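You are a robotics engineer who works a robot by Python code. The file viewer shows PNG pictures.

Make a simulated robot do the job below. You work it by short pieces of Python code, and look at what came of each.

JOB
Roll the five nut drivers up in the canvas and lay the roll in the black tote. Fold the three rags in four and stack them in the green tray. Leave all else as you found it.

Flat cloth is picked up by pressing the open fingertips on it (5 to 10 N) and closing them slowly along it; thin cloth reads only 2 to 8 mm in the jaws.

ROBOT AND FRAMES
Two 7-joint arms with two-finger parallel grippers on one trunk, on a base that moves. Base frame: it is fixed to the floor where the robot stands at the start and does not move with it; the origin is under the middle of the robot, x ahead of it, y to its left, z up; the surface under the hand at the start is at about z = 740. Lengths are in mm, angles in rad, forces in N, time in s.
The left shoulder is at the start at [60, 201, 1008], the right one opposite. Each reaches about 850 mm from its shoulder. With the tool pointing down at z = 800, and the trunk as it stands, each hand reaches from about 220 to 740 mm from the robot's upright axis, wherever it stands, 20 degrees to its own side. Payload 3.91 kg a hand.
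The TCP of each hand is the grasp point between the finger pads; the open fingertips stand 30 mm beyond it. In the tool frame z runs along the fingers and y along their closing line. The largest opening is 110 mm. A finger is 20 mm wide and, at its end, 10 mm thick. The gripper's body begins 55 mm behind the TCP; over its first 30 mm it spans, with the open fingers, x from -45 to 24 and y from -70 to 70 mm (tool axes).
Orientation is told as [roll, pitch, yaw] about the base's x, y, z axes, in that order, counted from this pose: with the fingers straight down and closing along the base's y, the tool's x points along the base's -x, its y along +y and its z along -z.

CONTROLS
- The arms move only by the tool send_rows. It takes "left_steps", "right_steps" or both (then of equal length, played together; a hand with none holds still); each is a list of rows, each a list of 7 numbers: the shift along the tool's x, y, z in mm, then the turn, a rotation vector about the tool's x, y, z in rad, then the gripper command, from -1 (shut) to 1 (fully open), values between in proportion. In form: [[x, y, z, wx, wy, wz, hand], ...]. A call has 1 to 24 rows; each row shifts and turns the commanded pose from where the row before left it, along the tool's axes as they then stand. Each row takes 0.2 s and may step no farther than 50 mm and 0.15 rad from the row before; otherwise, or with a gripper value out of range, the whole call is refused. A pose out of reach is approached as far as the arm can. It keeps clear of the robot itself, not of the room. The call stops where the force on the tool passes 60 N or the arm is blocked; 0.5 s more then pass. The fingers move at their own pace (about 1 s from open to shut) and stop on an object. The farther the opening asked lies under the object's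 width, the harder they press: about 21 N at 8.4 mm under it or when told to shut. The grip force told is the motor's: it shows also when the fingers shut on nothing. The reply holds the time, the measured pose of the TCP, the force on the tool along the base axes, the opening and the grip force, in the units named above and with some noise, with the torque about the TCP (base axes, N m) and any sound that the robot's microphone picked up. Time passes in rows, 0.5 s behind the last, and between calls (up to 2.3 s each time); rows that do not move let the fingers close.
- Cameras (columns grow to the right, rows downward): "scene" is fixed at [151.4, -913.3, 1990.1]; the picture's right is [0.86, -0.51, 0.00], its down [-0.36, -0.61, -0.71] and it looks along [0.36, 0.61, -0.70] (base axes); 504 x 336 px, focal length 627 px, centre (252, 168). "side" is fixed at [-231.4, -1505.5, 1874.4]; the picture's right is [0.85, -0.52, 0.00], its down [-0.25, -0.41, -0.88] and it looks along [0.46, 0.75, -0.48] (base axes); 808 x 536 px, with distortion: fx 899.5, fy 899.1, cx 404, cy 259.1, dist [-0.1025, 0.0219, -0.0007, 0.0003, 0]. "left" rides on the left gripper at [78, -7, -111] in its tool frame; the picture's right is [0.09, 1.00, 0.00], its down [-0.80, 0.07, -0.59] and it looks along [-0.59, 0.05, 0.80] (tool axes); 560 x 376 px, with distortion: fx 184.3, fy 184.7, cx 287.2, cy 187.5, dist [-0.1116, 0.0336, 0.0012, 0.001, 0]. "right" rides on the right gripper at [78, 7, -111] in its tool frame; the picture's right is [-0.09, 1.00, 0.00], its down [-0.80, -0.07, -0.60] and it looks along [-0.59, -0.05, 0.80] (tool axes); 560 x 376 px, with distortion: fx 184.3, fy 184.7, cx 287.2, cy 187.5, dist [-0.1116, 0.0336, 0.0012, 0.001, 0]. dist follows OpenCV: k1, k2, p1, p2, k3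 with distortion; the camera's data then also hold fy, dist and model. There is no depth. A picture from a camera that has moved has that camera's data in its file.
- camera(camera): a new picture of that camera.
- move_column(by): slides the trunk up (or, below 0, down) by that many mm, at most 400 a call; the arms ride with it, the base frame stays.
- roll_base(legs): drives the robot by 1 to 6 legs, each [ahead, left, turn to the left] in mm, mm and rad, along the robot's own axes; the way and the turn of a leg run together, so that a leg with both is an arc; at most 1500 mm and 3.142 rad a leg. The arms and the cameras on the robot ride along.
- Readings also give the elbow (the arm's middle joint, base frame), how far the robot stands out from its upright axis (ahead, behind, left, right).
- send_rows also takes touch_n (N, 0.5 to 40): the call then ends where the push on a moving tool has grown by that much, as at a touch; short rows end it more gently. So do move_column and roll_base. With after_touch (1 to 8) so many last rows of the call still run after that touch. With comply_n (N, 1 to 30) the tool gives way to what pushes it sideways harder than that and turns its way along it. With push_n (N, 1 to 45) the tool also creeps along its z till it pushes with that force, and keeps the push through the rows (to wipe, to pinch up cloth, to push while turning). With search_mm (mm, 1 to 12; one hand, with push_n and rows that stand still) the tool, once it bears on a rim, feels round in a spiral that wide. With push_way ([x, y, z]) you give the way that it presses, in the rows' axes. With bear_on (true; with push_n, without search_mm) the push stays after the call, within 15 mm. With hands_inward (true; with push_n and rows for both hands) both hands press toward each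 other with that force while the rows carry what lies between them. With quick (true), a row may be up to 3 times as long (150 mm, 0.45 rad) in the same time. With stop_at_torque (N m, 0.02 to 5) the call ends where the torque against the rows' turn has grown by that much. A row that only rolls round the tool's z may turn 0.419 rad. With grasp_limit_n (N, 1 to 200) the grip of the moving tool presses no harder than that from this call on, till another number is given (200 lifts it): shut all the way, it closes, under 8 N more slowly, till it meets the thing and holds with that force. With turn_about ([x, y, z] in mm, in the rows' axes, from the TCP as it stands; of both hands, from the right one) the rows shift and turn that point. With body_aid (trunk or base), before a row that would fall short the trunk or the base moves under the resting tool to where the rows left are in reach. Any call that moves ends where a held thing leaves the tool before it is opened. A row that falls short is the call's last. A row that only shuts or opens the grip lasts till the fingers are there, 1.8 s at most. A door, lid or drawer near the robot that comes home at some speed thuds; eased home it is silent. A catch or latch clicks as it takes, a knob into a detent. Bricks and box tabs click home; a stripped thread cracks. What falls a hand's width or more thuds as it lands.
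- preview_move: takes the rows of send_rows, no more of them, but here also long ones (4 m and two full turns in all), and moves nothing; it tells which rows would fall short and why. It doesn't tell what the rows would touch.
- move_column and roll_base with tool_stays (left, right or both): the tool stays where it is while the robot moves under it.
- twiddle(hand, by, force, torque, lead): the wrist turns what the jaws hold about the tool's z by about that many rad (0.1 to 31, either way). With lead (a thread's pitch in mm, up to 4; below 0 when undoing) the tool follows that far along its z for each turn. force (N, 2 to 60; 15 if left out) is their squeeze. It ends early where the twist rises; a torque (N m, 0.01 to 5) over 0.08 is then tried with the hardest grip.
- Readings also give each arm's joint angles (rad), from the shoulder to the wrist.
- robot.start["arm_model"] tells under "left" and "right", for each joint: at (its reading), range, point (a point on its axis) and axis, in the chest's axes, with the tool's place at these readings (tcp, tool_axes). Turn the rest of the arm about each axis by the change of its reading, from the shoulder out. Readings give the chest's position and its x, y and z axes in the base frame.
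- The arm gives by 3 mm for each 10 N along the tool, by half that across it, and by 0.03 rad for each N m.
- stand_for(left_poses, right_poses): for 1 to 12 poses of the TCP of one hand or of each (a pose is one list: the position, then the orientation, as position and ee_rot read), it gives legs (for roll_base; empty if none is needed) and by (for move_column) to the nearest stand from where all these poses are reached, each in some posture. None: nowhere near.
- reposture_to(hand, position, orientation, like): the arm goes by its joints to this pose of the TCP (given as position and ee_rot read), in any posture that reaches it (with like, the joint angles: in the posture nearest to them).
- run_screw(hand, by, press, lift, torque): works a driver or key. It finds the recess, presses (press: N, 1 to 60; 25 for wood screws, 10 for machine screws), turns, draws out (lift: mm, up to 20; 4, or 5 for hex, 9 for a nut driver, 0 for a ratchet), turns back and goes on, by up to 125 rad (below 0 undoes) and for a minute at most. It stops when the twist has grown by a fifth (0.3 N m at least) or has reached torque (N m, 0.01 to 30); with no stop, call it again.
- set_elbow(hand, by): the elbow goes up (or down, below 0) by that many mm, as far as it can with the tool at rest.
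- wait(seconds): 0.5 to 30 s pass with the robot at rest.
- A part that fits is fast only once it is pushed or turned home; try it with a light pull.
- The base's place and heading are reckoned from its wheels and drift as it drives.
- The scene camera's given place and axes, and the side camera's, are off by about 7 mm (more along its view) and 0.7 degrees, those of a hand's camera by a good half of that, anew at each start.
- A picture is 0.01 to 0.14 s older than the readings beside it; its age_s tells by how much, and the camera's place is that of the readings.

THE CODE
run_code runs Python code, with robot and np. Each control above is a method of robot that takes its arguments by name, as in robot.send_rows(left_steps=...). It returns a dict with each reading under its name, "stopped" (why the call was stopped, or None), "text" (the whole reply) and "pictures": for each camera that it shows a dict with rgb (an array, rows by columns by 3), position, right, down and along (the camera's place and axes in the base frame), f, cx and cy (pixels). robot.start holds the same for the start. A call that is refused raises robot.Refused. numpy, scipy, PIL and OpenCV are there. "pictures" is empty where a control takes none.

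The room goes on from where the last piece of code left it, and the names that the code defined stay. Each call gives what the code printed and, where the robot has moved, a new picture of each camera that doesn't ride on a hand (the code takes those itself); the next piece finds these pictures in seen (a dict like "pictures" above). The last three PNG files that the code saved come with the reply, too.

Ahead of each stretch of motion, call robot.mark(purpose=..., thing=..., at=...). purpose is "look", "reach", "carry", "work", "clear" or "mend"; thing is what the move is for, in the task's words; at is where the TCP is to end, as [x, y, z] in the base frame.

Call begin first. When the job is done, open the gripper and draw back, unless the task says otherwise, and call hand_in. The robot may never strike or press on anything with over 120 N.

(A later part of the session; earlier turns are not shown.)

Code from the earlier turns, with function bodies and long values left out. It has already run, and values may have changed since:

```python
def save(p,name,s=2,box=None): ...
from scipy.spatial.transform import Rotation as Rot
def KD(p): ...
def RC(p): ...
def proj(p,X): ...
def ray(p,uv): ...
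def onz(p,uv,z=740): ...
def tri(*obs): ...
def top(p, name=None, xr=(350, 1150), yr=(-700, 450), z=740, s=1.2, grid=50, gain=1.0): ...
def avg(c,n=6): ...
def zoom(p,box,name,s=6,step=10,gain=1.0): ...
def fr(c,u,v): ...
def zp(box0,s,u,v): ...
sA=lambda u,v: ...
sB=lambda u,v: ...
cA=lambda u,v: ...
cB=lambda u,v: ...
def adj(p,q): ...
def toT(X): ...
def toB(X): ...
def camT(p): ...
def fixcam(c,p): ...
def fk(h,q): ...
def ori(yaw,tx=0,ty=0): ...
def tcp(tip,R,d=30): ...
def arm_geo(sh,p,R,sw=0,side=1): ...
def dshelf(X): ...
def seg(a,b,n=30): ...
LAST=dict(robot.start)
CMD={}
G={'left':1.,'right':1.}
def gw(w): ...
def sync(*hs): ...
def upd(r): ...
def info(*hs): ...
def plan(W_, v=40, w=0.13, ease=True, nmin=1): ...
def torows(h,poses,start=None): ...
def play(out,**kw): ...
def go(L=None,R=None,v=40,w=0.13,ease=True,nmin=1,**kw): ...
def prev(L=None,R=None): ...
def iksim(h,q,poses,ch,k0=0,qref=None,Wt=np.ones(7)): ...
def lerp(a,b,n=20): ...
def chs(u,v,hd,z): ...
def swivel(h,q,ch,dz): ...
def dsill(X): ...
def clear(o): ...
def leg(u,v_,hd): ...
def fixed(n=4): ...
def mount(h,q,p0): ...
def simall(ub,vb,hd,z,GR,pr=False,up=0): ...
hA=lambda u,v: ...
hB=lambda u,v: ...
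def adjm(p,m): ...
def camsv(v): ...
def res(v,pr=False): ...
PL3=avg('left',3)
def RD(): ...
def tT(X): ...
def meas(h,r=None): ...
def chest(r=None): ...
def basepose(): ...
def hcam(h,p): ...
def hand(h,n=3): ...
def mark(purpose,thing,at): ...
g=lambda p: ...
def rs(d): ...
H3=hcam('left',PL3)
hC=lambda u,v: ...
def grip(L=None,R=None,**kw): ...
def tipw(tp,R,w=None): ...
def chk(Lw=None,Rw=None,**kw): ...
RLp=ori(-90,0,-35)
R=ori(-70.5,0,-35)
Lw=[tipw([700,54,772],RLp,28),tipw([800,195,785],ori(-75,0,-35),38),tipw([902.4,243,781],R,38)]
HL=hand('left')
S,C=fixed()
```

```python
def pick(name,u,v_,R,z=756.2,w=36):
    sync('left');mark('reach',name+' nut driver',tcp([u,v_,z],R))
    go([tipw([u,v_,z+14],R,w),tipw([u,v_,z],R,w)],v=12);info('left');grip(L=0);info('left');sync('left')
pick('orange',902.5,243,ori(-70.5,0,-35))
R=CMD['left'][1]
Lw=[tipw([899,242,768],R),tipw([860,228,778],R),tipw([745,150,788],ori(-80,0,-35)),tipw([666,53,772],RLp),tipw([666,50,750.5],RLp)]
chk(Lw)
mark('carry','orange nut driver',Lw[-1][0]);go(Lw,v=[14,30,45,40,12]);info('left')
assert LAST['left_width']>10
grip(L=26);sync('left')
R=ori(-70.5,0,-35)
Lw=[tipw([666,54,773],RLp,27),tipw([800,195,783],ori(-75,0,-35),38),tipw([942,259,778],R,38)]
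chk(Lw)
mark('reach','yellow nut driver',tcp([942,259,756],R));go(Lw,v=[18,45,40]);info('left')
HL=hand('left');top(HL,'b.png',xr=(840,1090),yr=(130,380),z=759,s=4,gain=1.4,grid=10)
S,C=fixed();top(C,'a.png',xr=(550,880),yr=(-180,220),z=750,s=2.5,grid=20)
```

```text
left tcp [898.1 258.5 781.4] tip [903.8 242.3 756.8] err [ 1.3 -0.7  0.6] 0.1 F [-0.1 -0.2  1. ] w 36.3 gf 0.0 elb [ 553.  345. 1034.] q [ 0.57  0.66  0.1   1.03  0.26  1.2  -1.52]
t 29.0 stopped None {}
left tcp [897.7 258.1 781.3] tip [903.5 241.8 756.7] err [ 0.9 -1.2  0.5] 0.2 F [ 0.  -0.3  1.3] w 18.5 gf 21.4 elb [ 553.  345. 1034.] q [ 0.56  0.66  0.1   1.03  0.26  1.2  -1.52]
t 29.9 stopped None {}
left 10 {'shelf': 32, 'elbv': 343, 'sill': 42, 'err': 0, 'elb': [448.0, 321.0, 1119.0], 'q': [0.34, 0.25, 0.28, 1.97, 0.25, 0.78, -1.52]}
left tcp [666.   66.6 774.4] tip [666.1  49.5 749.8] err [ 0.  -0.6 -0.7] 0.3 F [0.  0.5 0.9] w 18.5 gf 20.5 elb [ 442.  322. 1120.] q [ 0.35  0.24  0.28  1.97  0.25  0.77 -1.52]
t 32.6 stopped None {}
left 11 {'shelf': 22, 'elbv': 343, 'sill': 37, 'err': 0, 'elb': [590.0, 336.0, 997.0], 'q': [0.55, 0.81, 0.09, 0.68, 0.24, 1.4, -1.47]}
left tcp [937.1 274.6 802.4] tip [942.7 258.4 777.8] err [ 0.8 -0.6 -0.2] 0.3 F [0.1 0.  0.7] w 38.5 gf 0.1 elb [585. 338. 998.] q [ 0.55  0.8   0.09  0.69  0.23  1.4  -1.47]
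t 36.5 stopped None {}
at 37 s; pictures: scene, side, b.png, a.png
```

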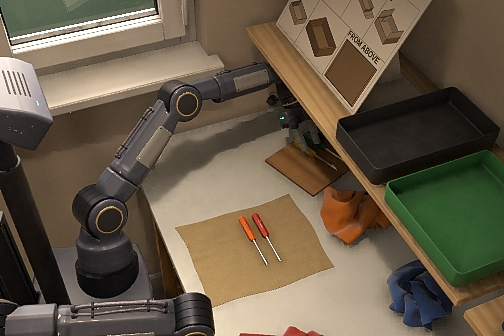

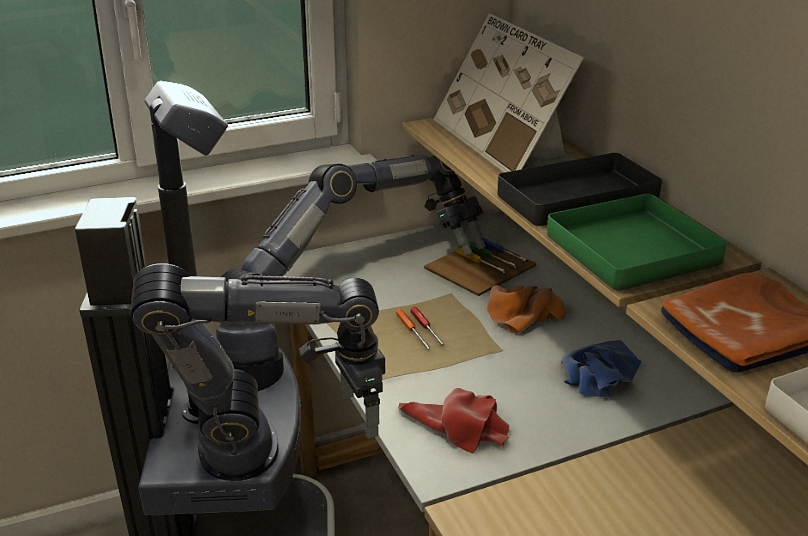

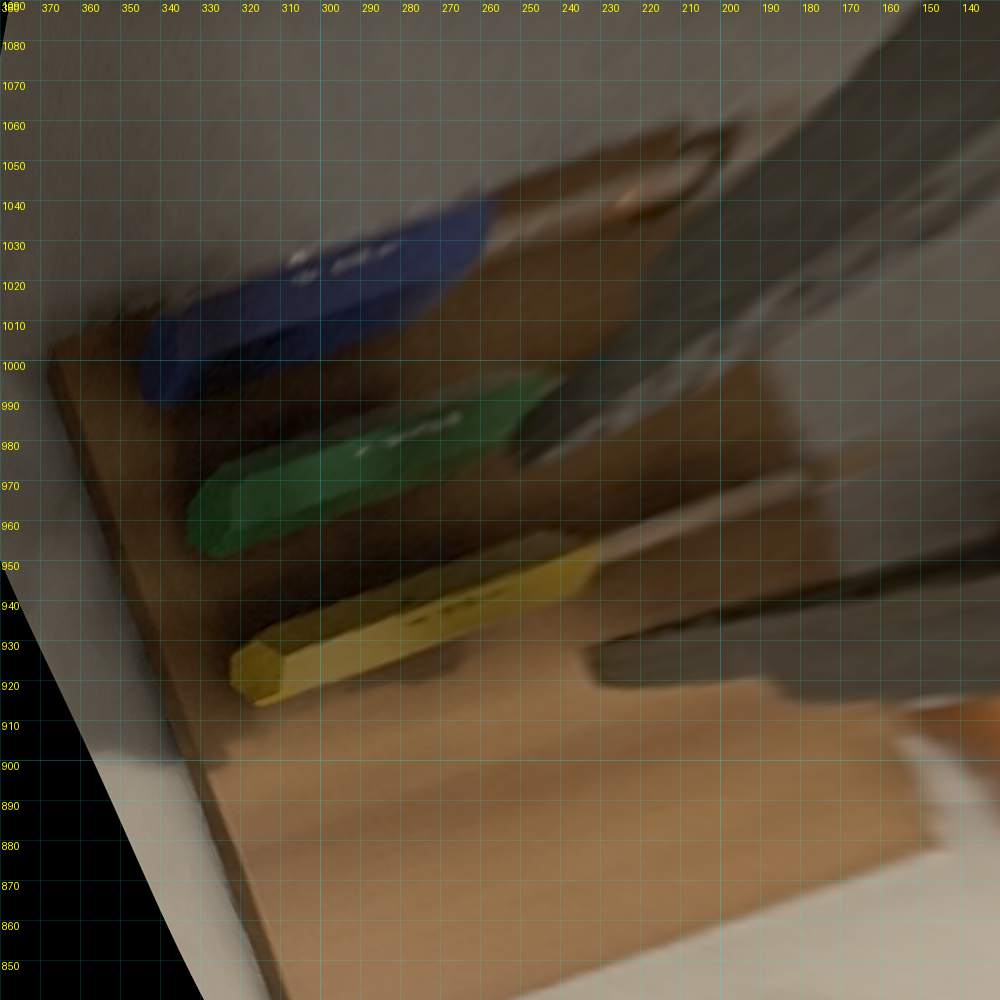

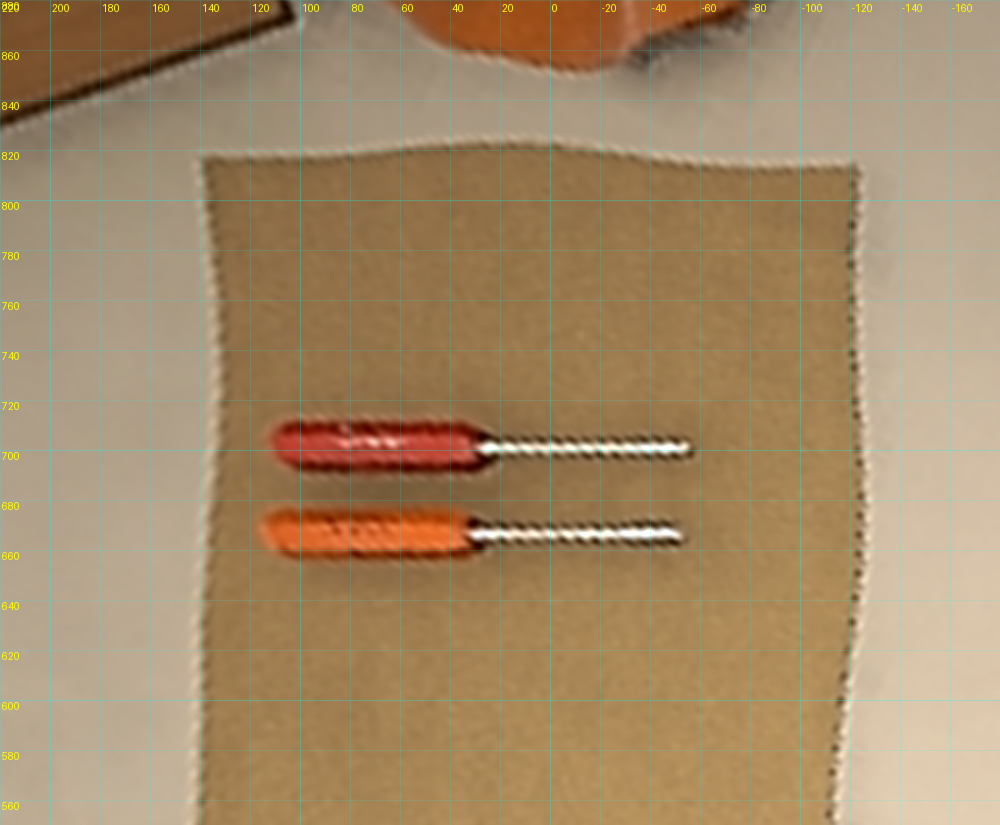

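```python
pick('yellow',941.8,259,ori(-70.7,0,-35))
R=CMD['left'][1];RRp=ori(90,0,-35)
Lw=[tipw([938,258,768],R),tipw([850,222,780],ori(-66,0,-35)),tipw([735,130,800],ori(-15,0,-35)),tipw([690,20,800],ori(50,0,-35)),tipw([684,-22,776],RRp),tipw([684,-22,762],RRp)]
chk(Lw,w=.14)
mark('carry','yellow nut driver',Lw[-1][0]);go(Lw,v=[14,35,45,45,40,12],w=.14);info('left')
HL=hand('left');zoom(HL,(140,20,500,230),'a.png',4,gain=1.3)
```

```text
left tcp [935.6 275.6 780.8] tip [941.5 259.4 756.3] err [-0.5  0.4  0. ] 0.3 F [ 0.3 -0.2  1.3] w 35.4 gf 0.1 elb [585. 343. 996.] q [ 0.57  0.8   0.1   0.75  0.24  1.34 -1.51]
t 37.5 stopped None {}
left tcp [935.8 275.4 781.1] tip [941.6 259.2 756.6] err [-0.3  0.2  0.3] 0.2 F [0.6 0.1 1.1] w 18.5 gf 21.1 elb [585. 342. 996.] q [ 0.57  0.81  0.1   0.75  0.24  1.34 -1.5 ]
t 38.5 stopped None {}
left 24 {'shelf': 28, 'elbv': 343, 'sill': 36, 'err': 0, 'elb': [532.0, 93.0, 1062.0], 'q': [-0.51, 0.9, 0.04, 1.23, -0.66, 1.75, 2.62]}
left tcp [684.3 -39.  787.2] tip [684.5 -21.9 762.6] err [0.3 0.2 0.6] 0.4 F [-0.2 -0.1 -2. ] w 18.5 gf 20.8 elb [ 531.  101. 1061.] q [-0.49  0.89  0.08  1.24 -0.68  1.76  2.64]
t 45.3 stopped None {}
at 45 s; pictures: scene, side, a.png
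```

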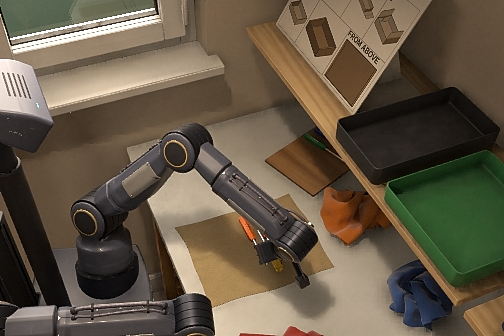

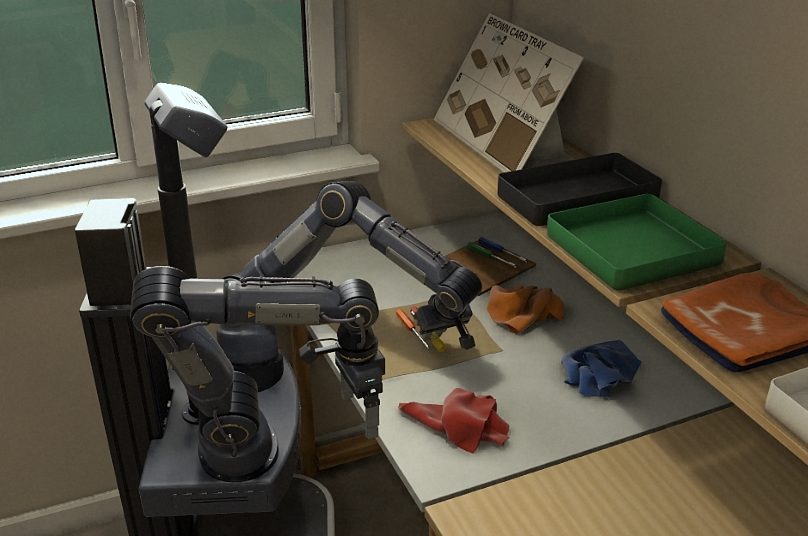

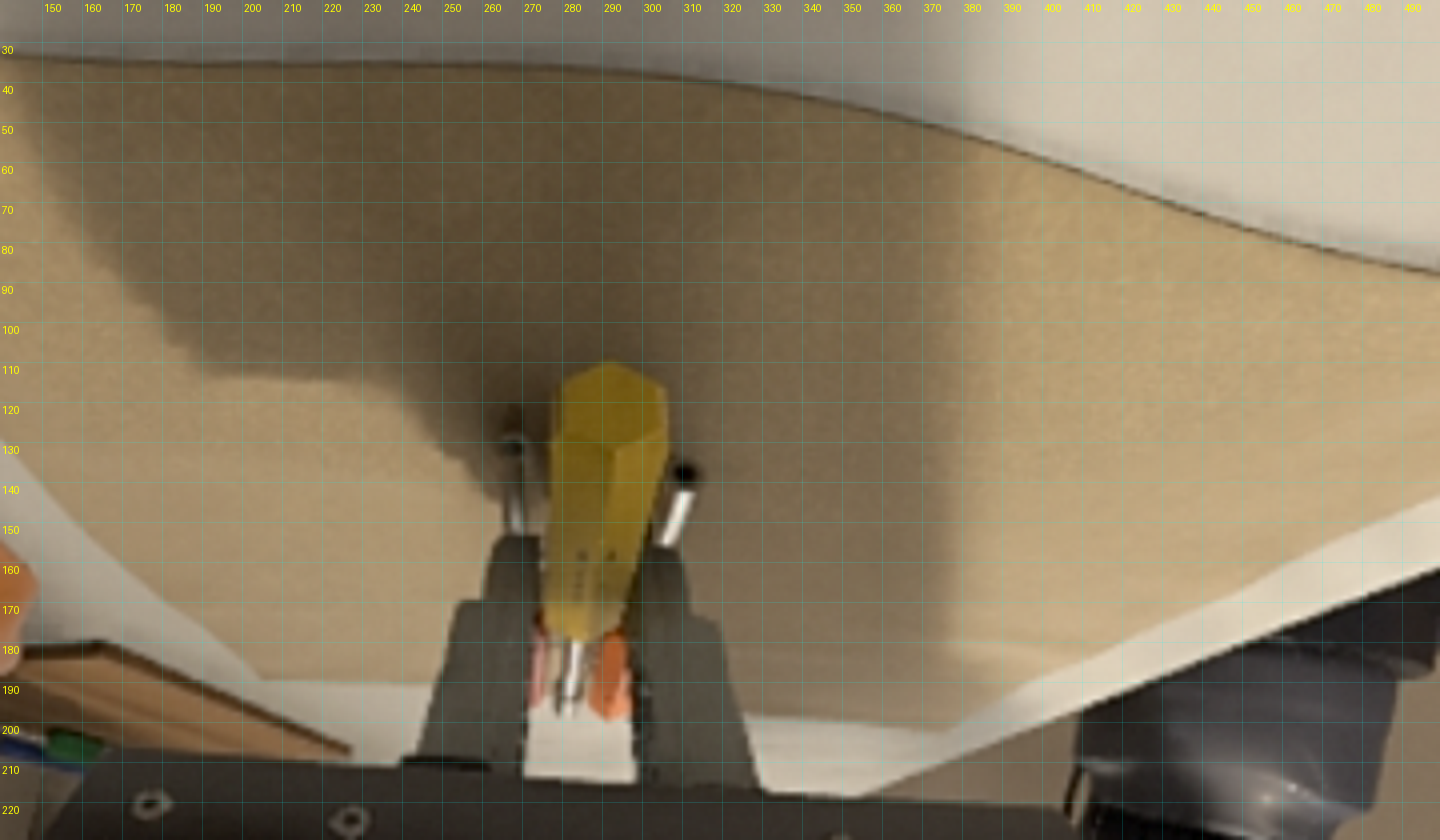

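```python
grip(L=26);sync('left')
Rg=ori(-60,0,-35)
Lw=[tipw([684,-24,782],RRp,28),tipw([690,20,795],ori(50,0,-35),38),tipw([745,130,795],ori(-15,0,-35)),tipw([860,225,780],ori(-55,0,-35)),tipw([980,272,777],Rg,40)]
pl=plan({'left':Lw},v=[18,45,45,45,35],w=.14);o=iksim('left',LAST['left_joint angles'],[(a,b) for a,b,_ in pl['left']],chest());c=clear(o);print(c)
assert c['shelf']>15 and c['sill']>15 and c['err']<2
mark('reach','green nut driver',tcp([980,272,756],Rg));play(pl);info('left')
HL=hand('left');top(HL,'b.png',xr=(880,1130),yr=(130,380),z=759,s=4,gain=1.5,grid=10)
S,C=fixed();top(C,'a.png',xr=(550,880),yr=(-180,220),z=750,s=2.5,grid=20)
```

```text
{'shelf': 26, 'elbv': 353, 'sill': 33, 'err': 0, 'elb': [605.0, 338.0, 968.0], 'q': [0.57, 0.9, 0.21, 0.52, 0.1, 1.37, -1.27]}
left tcp [970.4 288.6 800.1] tip [979.  273.8 775.5] err [-1.   1.7 -1.5] 0.2 F [0.7 0.6 1.6] w 40.9 gf 0.0 elb [598. 345. 973.] q [ 0.59  0.88  0.24  0.55  0.08  1.35 -1.27]
t 52.3 stopped None {}
at 52 s; pictures: scene, side, b.png, a.png
```

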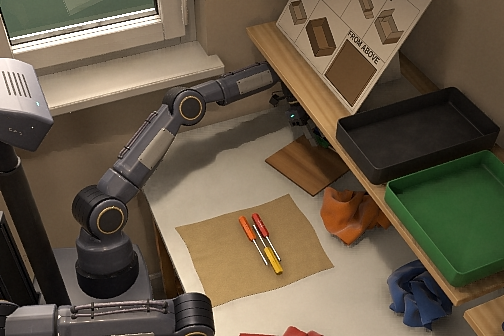

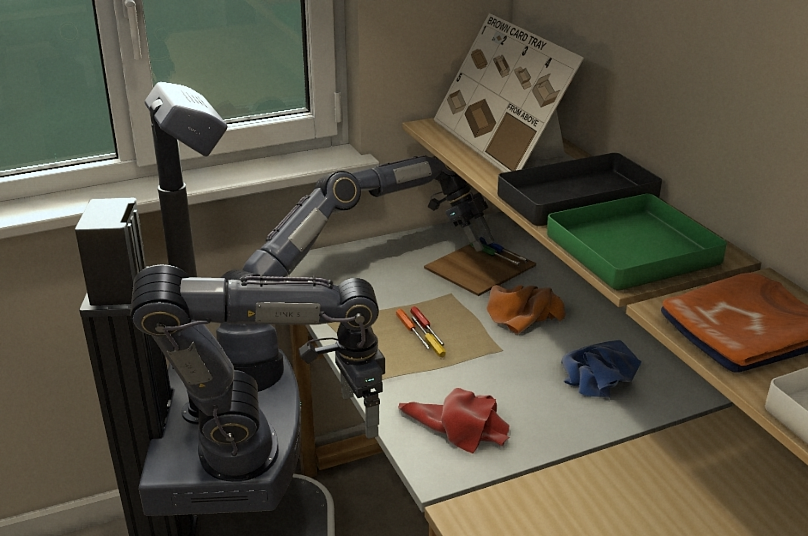

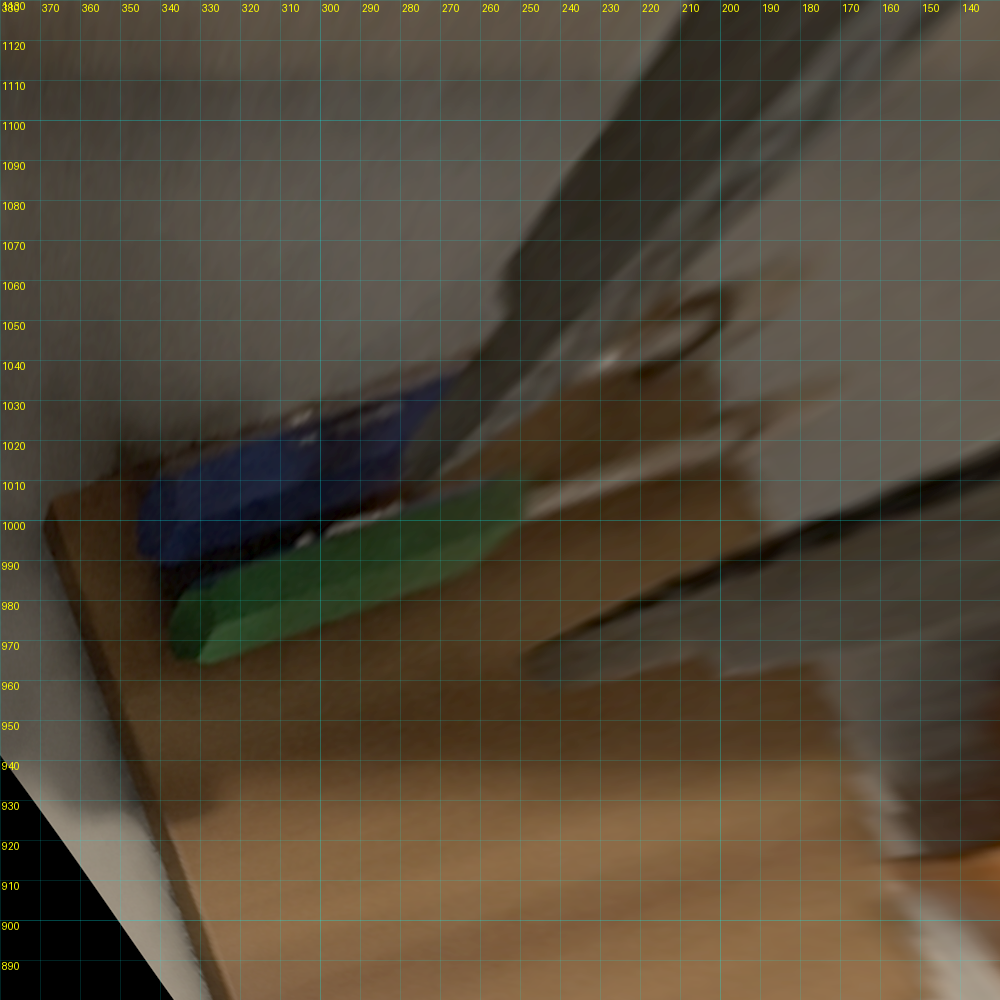

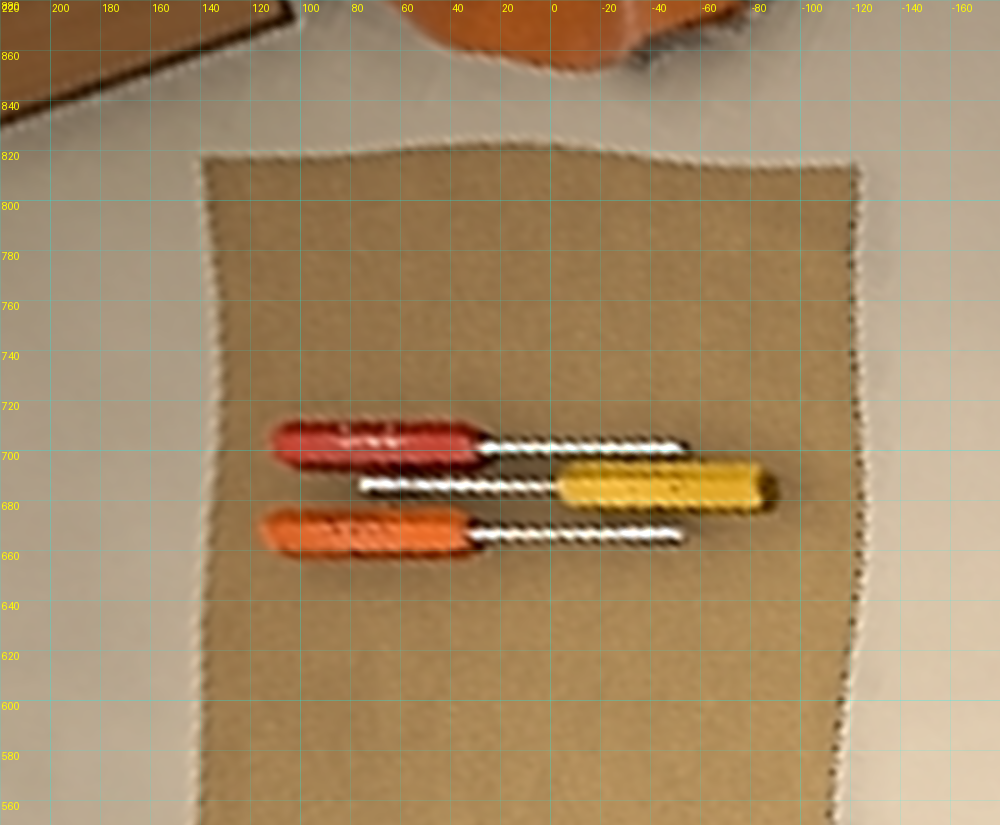

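```python
sync('left');mark('reach','green nut driver',tcp([979.2,271.2,756.2],Rg))
go([tipw([985.5,273.5,771],Rg,38),tipw([985,273.3,766],Rg,38),tipw([979.2,271.2,756.2],Rg,38)],v=4,touch_n=8);info('left')
HL=hand('left');top(HL,'b.png',xr=(880,1130),yr=(130,380),z=759,s=4,gain=1.7,grid=10)
```

```text
left tcp [970.7 285.8 780.8] tip [979.2 270.9 756.2] err [ 0.1 -0.3  0. ] 0.2 F [0.9 0.4 1.3] w 37.8 gf 0.1 elb [597. 347. 970.] q [ 0.6   0.88  0.24  0.6   0.09  1.3  -1.28]
t 54.2 stopped None {}
at 54 s; pictures: scene, side, b.png
```

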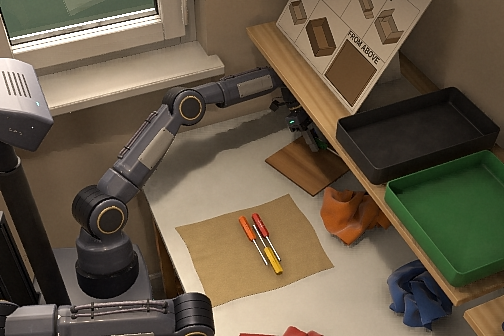

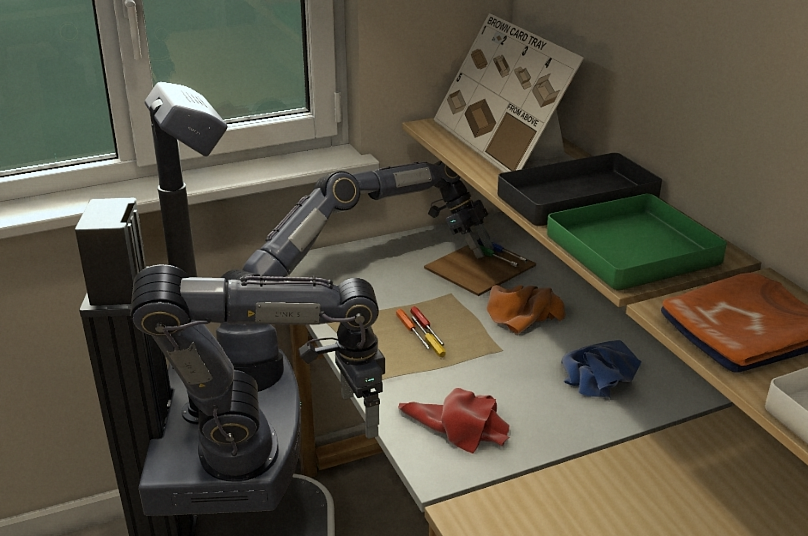

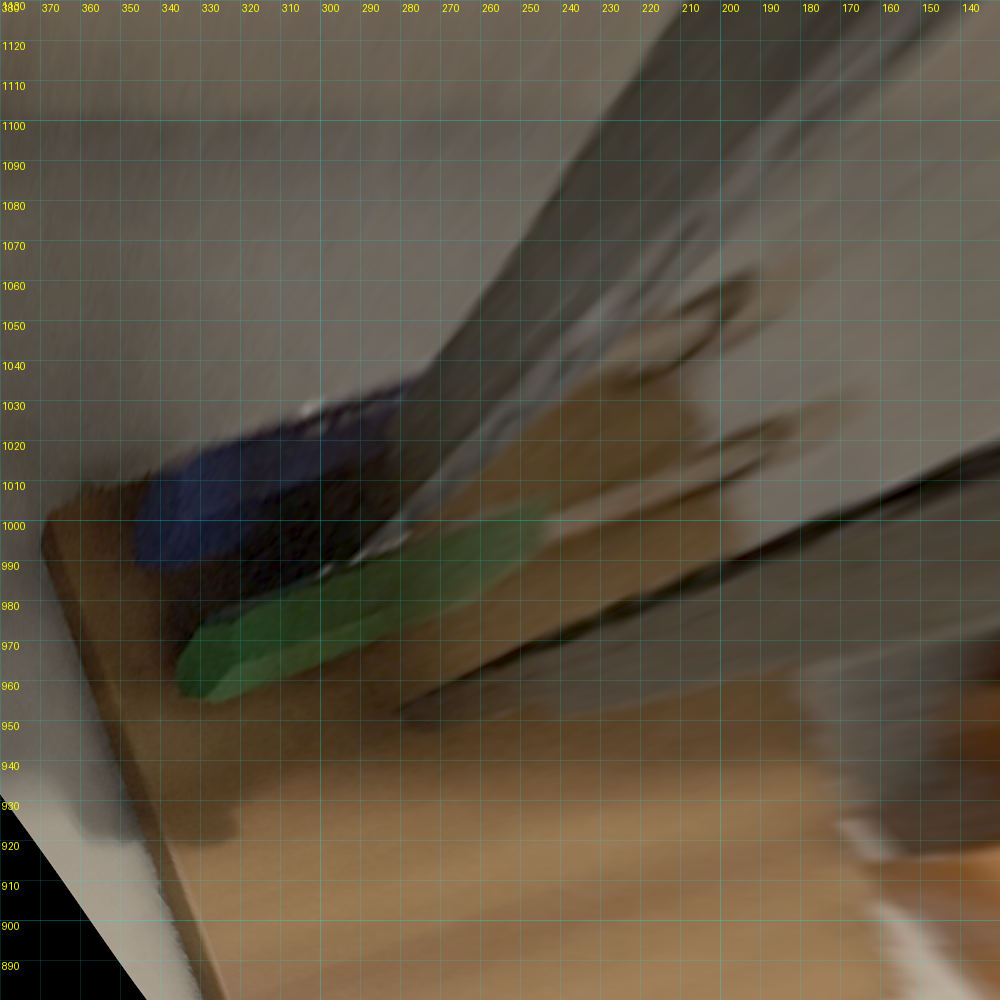

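```python
grip(L=0);info('left');sync('left')
Lw=[tipw([975,269,768],Rg),tipw([860,222,780],ori(-55,0,-35)),tipw([730,130,802],ori(-12,0,-35)),tipw([665,20,802],ori(52,0,-35)),tipw([649,-21,776],RRp),tipw([649,-21,762],RRp)]
pl=plan({'left':Lw},v=[14,35,45,45,40,12],w=.14);c=clear(iksim('left',LAST['left_joint angles'],[(a,b) for a,b,_ in pl['left']],chest()));print(c)
assert c['shelf']>15 and c['sill']>15 and c['err']<2 and LAST['left_width']>15
mark('carry','green nut driver',Lw[-1][0]);play(pl);info('left')
HL=hand('left');zoom(HL,(140,20,500,230),'a.png',4,gain=1.3)
S,C=fixed();top(S,'b.png',xr=(780,1120),yr=(60,400),z=758,s=3,gain=1.5,grid=20)
```

```text
left tcp [970.8 286.5 780.8] tip [979.2 271.4 756.3] err [0.2 0.4 0. ] 0.6 F [0.5 0.3 1.5] w 18.5 gf 21.2 elb [598. 348. 968.] q [ 0.6   0.89  0.24  0.59  0.09  1.31 -1.28]
t 55.4 stopped None {}
{'shelf': 28, 'elbv': 356, 'sill': 31, 'err': 0, 'elb': [534.0, 112.0, 1066.0], 'q': [-0.46, 0.86, 0.2, 1.34, -0.7, 1.77, 2.76]}
left tcp [648.4 -39.2 783.6] tip [648.5 -22.  759. ] err [-0.6 -1.  -3. ] 0.1 F [ 0.  -0.3 -1.7] w 18.5 gf 20.8 elb [ 515.  103. 1074.] q [-0.55  0.84  0.06  1.36 -0.63  1.72  2.71]
t 62.0 stopped None {}
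at 62 s; pictures: scene, side, a.png, b.png
```

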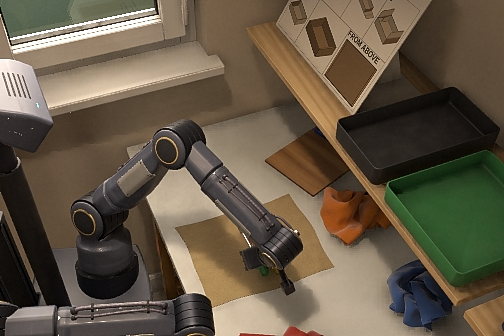

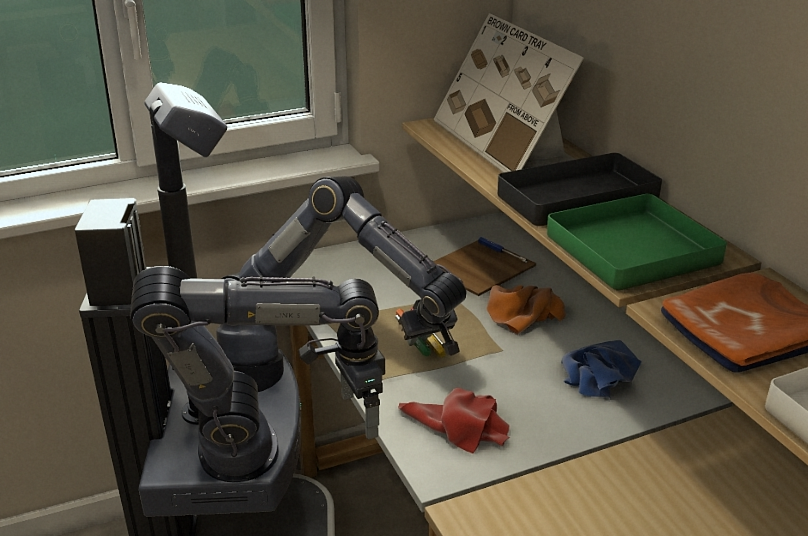

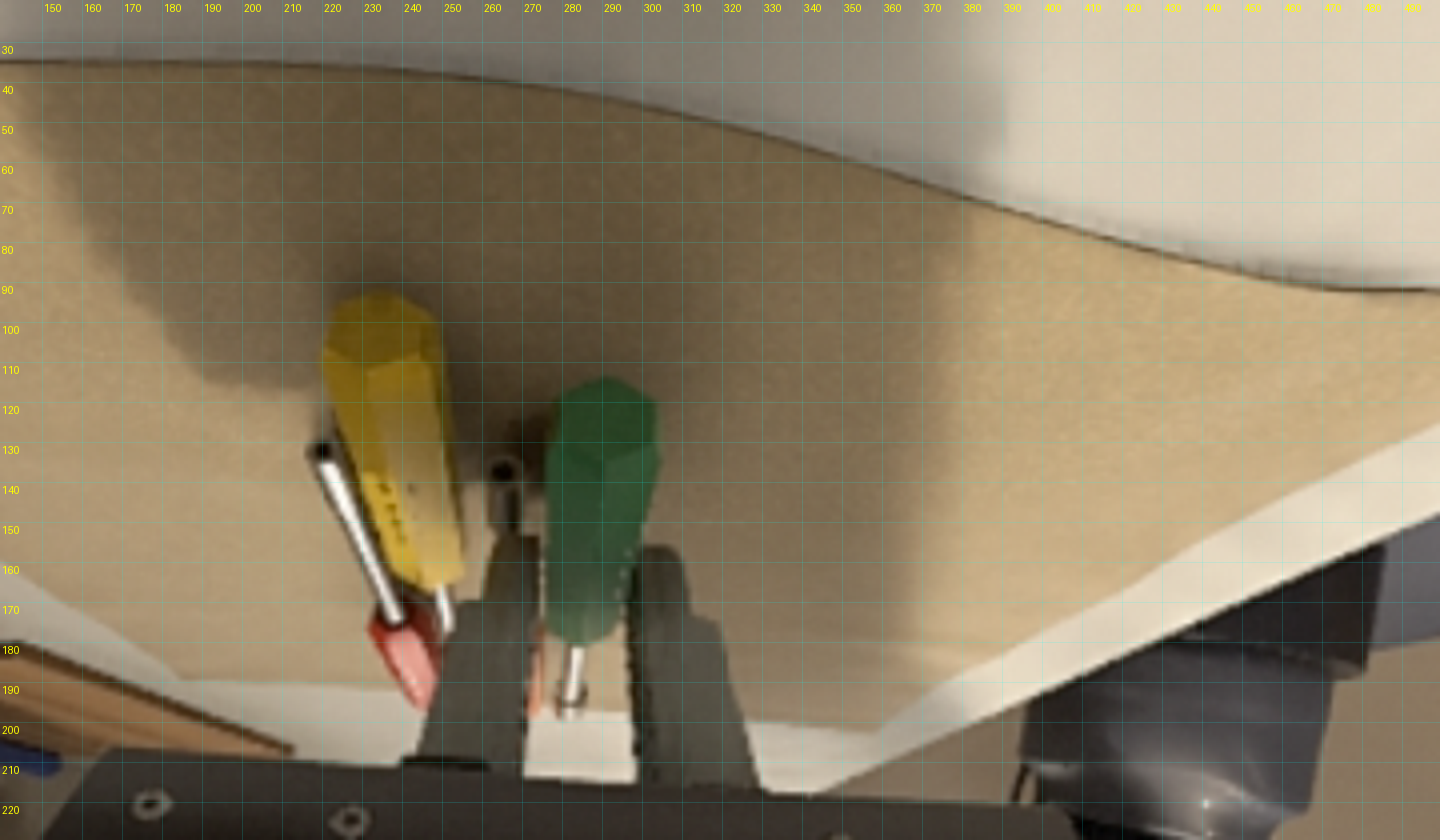

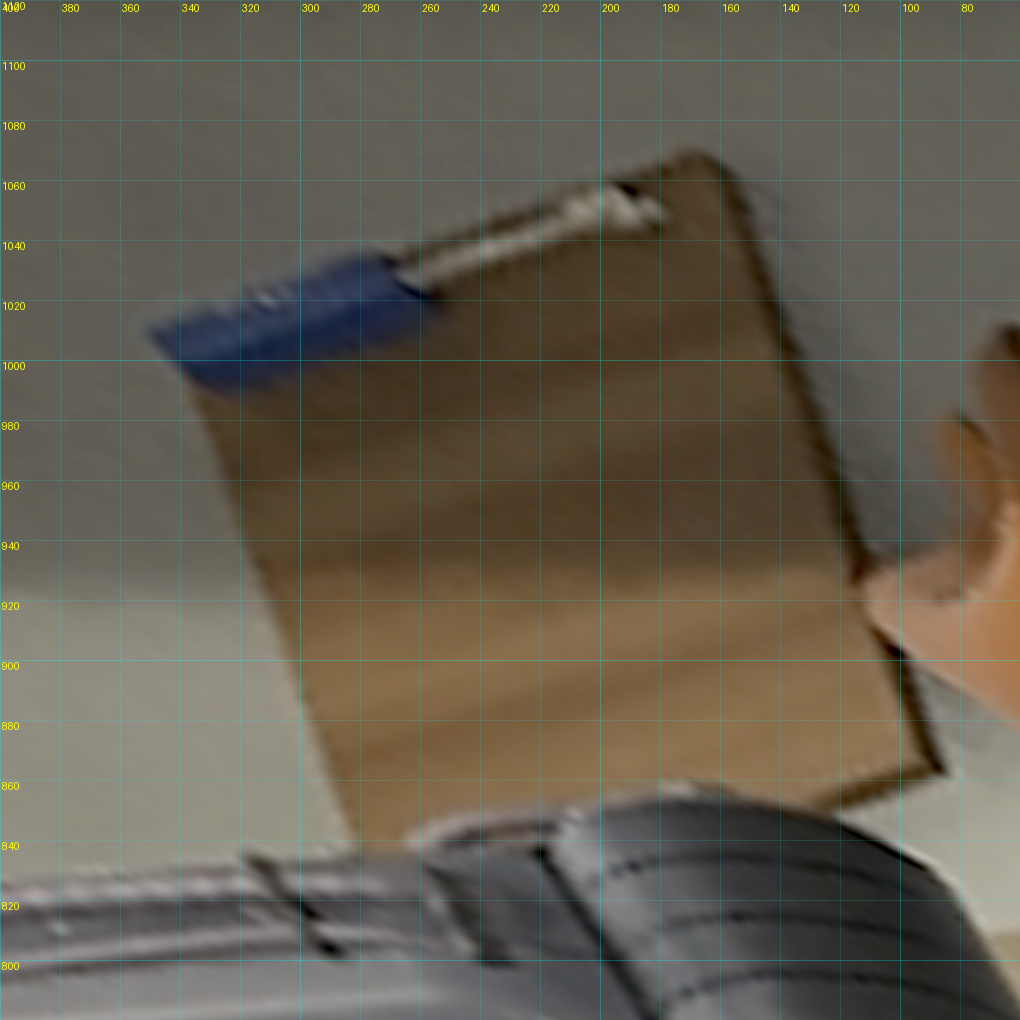

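```python
def soft(*hs,k=.3):
    for h in hs or ('left','right'):
        p,R=meas(h);Rc=CMD[h][1];CMD[h]=(p,Rot.from_rotvec(k*Rot.from_matrix(R@Rc.T).as_rotvec()).as_matrix()@Rc)
def safe(pl,sh=15):
    for h in pl:
        c=clear(iksim(h,LAST[h+'_joint angles'],[(a,b) for a,b,_ in pl[h]],chest()));print(h,len(pl[h]),c)
        assert c['shelf']>sh and c['sill']>15 and c['err']<3,'unsafe'
grip(L=26);soft('left')
Rb=ori(-48,0,-35)
Lw=[tipw([649,-23,782],RRp,28),tipw([670,20,798],ori(52,0,-35),44),tipw([745,130,798],ori(-10,0,-35)),tipw([880,235,786],ori(-45,0,-35)),tipw([1019,286,783],Rb,46)]
pl=plan({'left':Lw},v=[18,45,45,45,30],w=.14);safe(pl)
mark('reach','blue nut driver',tcp([1020,286,756],Rb));play(pl);info('left')
HL=hand('left');top(HL,'b.png',xr=(880,1130),yr=(130,380),z=759,s=4,gain=1.7,grid=10)
S,C=fixed();top(C,'a.png',xr=(550,880),yr=(-180,220),z=750,s=2.5,grid=20)
```

```text
left 25 {'shelf': 20, 'elbv': 349, 'sill': 36, 'err': 0, 'elb': [626.0, 321.0, 937.0], 'q': [0.53, 1.02, 0.19, 0.26, 0.05, 1.39, -1.07]}
left tcp [1006.1  299.5  810.2] tip [1017.7  286.8  785.6] err [-1.4  0.7  2.6] 0.3 F [0.8 0.  1.5] w 44.4 gf 0.0 elb [616. 329. 948.] q [ 0.54  0.97  0.22  0.34  0.02  1.35 -1.06]
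t 69.3 stopped None {}
at 69 s; pictures: scene, side, b.png, a.png
```

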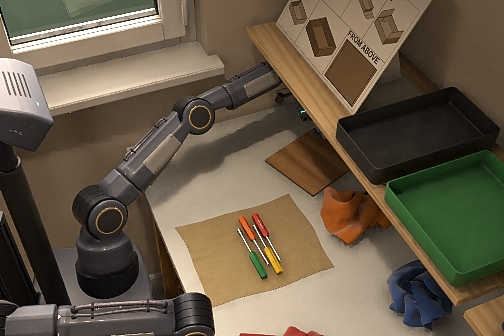

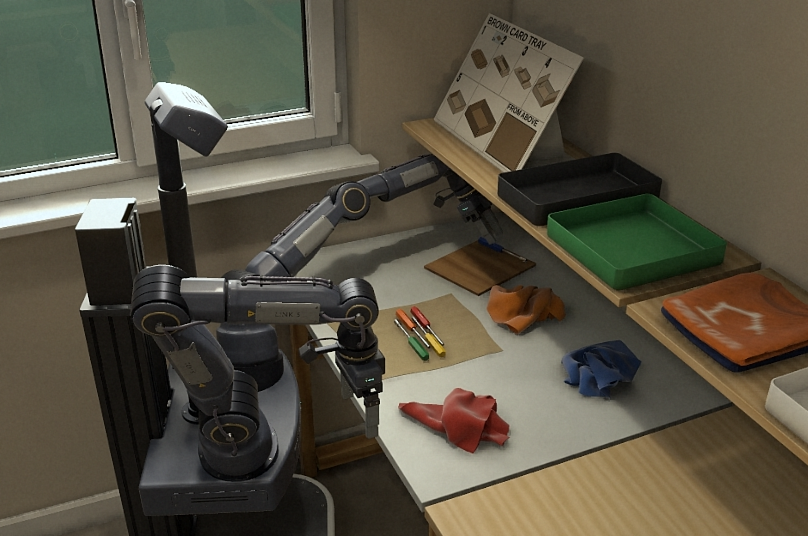

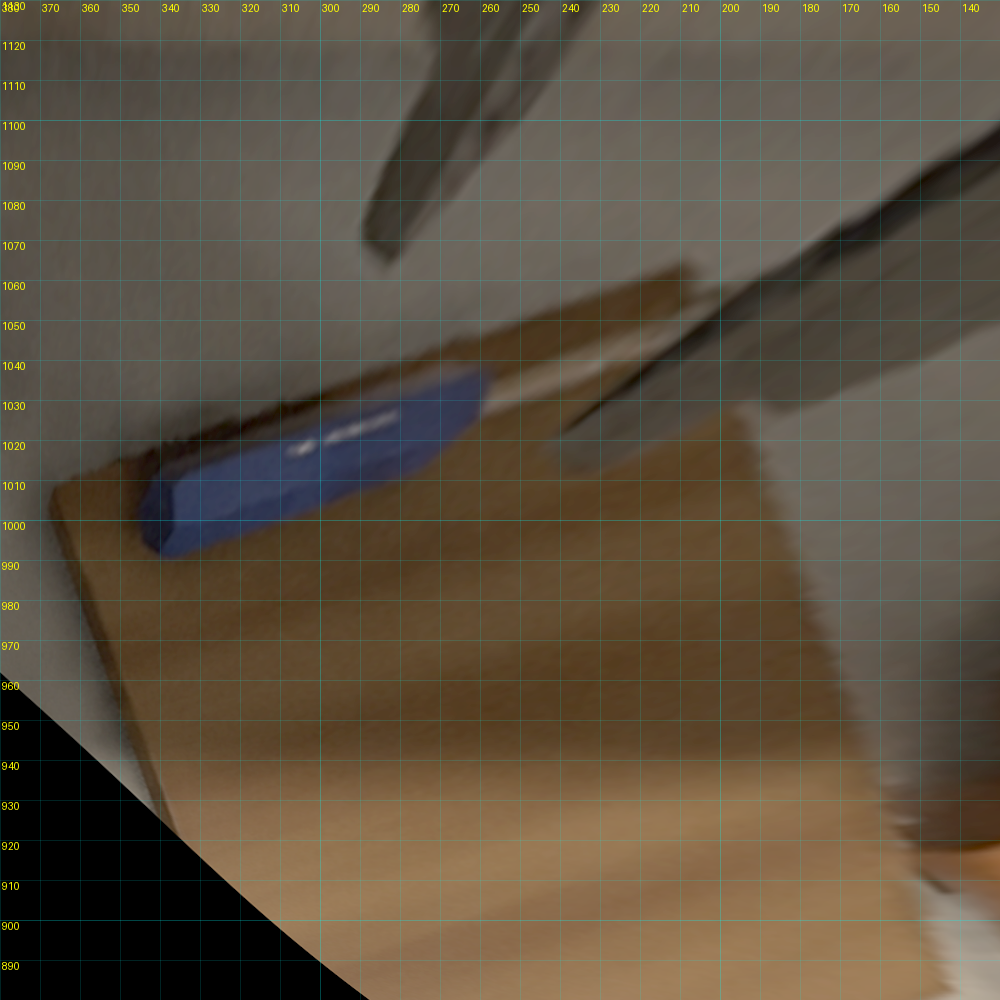

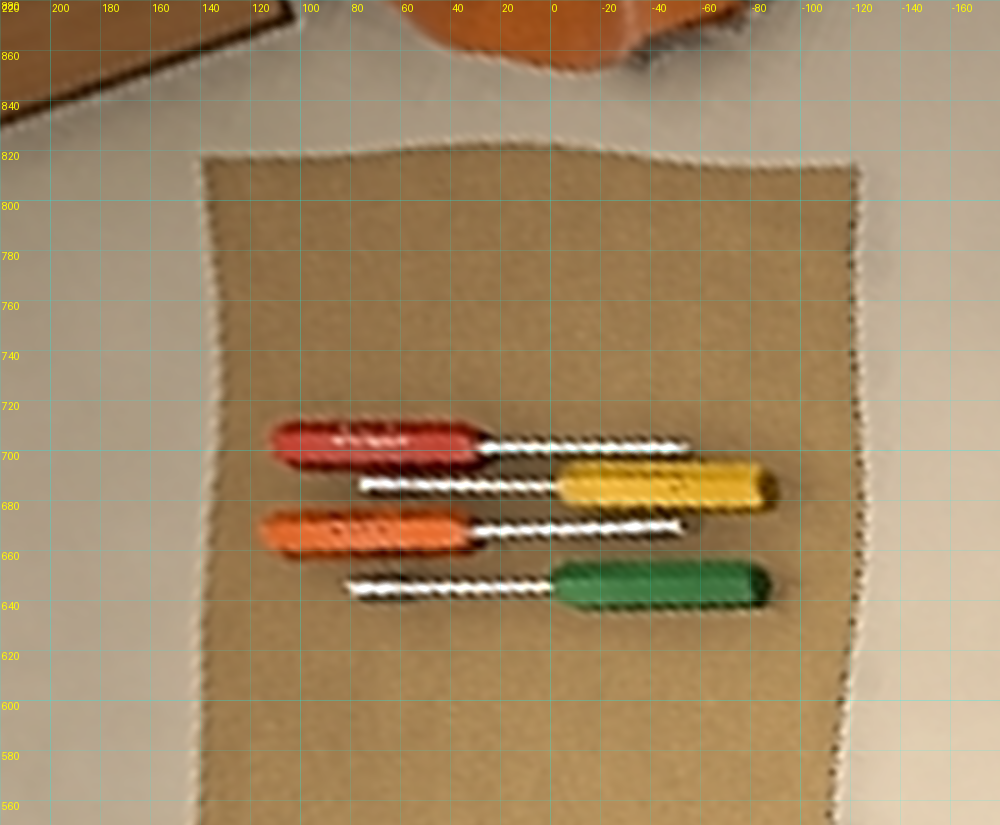

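```python
soft('left');mark('reach','blue nut driver',tcp([1021.3,285,756.5],Rb))
go([tipw([1021.3,285,772],Rb,44),tipw([1021.3,285,756.5],Rb,44)],v=12);info('left');grip(L=0);info('left');soft('left')
Lw=[tipw([1016,283,768],Rb),tipw([880,228,779],ori(-58,0,-35)),tipw([755,150,795],ori(-78,0,-35)),tipw([684,50,786],RLp),tipw([684,47,770],RLp)]
pl=plan({'left':Lw},v=[14,35,45,40,12]);safe(pl)
assert LAST['left_width']>15
mark('carry','blue nut driver',Lw[-1][0]);play(pl);info('left')
HL=hand('left');zoom(HL,(140,20,500,230),'a.png',4,gain=1.3)
```

```text
left tcp [1010.   297.6  780.9] tip [1021.6  284.8  756.3] err [ 0.2 -0.2 -0.2] 0.2 F [ 0.9 -0.1  2. ] w 44.4 gf 0.0 elb [617. 333. 942.] q [ 0.56  0.99  0.23  0.4   0.02  1.28 -1.08]
t 70.4 stopped None {}
left tcp [1009.7  297.8  781.4] tip [1021.3  285.1  756.8] err [-0.1  0.   0.3] 0.2 F [1.  0.3 2.7] w 18.5 gf 20.9 elb [617. 333. 942.] q [ 0.56  0.99  0.23  0.4   0.02  1.28 -1.08]
t 71.6 stopped None {}
left 14 {'shelf': 27, 'elbv': 360, 'sill': 30, 'err': 0, 'elb': [456.0, 338.0, 1107.0], 'q': [0.54, 0.28, 0.54, 1.88, 0.12, 0.84, -1.38]}
left tcp [684.6  64.1 791.9] tip [684.7  47.  767.3] err [ 0.6 -0.1 -2.7] 0.3 F [ 0.  -0.2  1. ] w 18.5 gf 20.9 elb [ 451.  337. 1108.] q [ 0.53  0.28  0.52  1.88  0.13  0.83 -1.39]
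t 75.4 stopped None {}
at 75 s; pictures: scene, side, a.png
```

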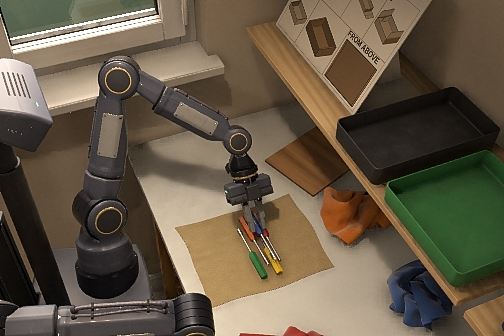

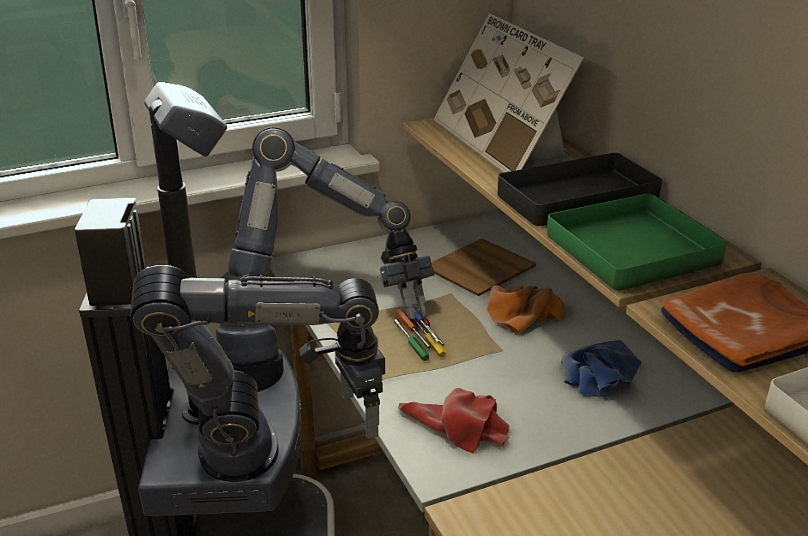

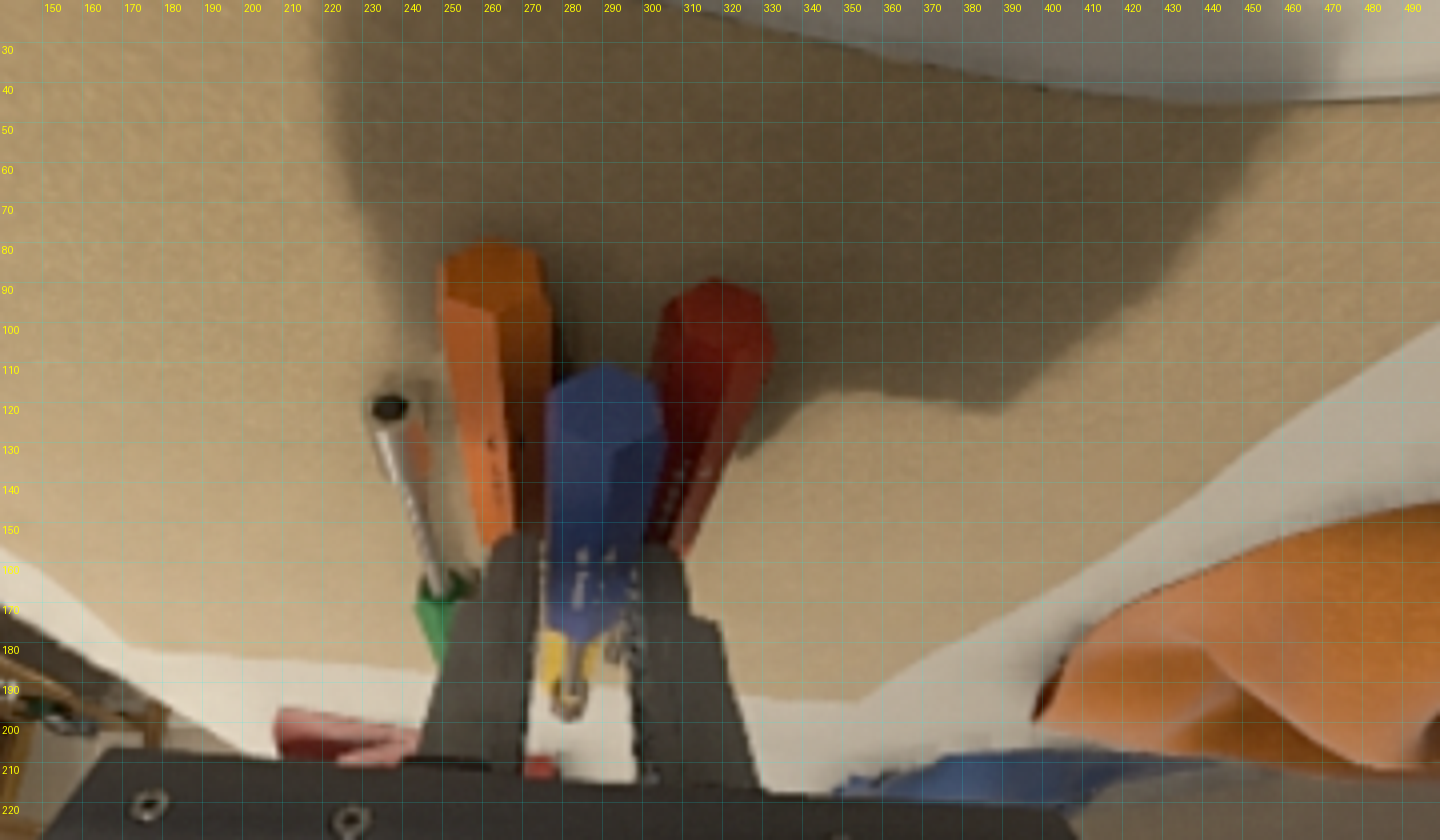

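```python
grip(L=27);soft()
VL=ori(-90);VR=ori(90)
Lw=[tipw([686,52,792],RLp,30),tipw([715,80,800],ori(-90,0,-22),40),tipw([775,95,780],ori(-90,0,-3),40),tipw([789,95,752],VL,40)]
Rw=[tipw([450,-290,856],ori(12),90),tipw([620,-160,845],ori(55),55),tipw([770,-70,785],ori(88),40),tipw([786,-65,752],VR,40)]
pl=plan({'left':Lw,'right':Rw},v=[35,45,45,20],w=.14);safe(pl)
prev(Lw,Rw)
```

```text
left 16 {'shelf': 25, 'elbv': 336, 'sill': 97, 'err': 0, 'elb': [546.0, 272.0, 1071.0], 'q': [0.16, 0.6, 0.33, 1.36, -0.55, 1.3, -0.94]}
right 16 {'shelf': 27, 'elbv': -169, 'sill': 469, 'err': 0, 'elb': [492.0, -170.0, 983.0], 'q': [-0.47, 1.2, 0.31, 0.6, -0.57, 1.58, -1.23]}
every row is in reach
at 76 s; pictures: scene, side
```

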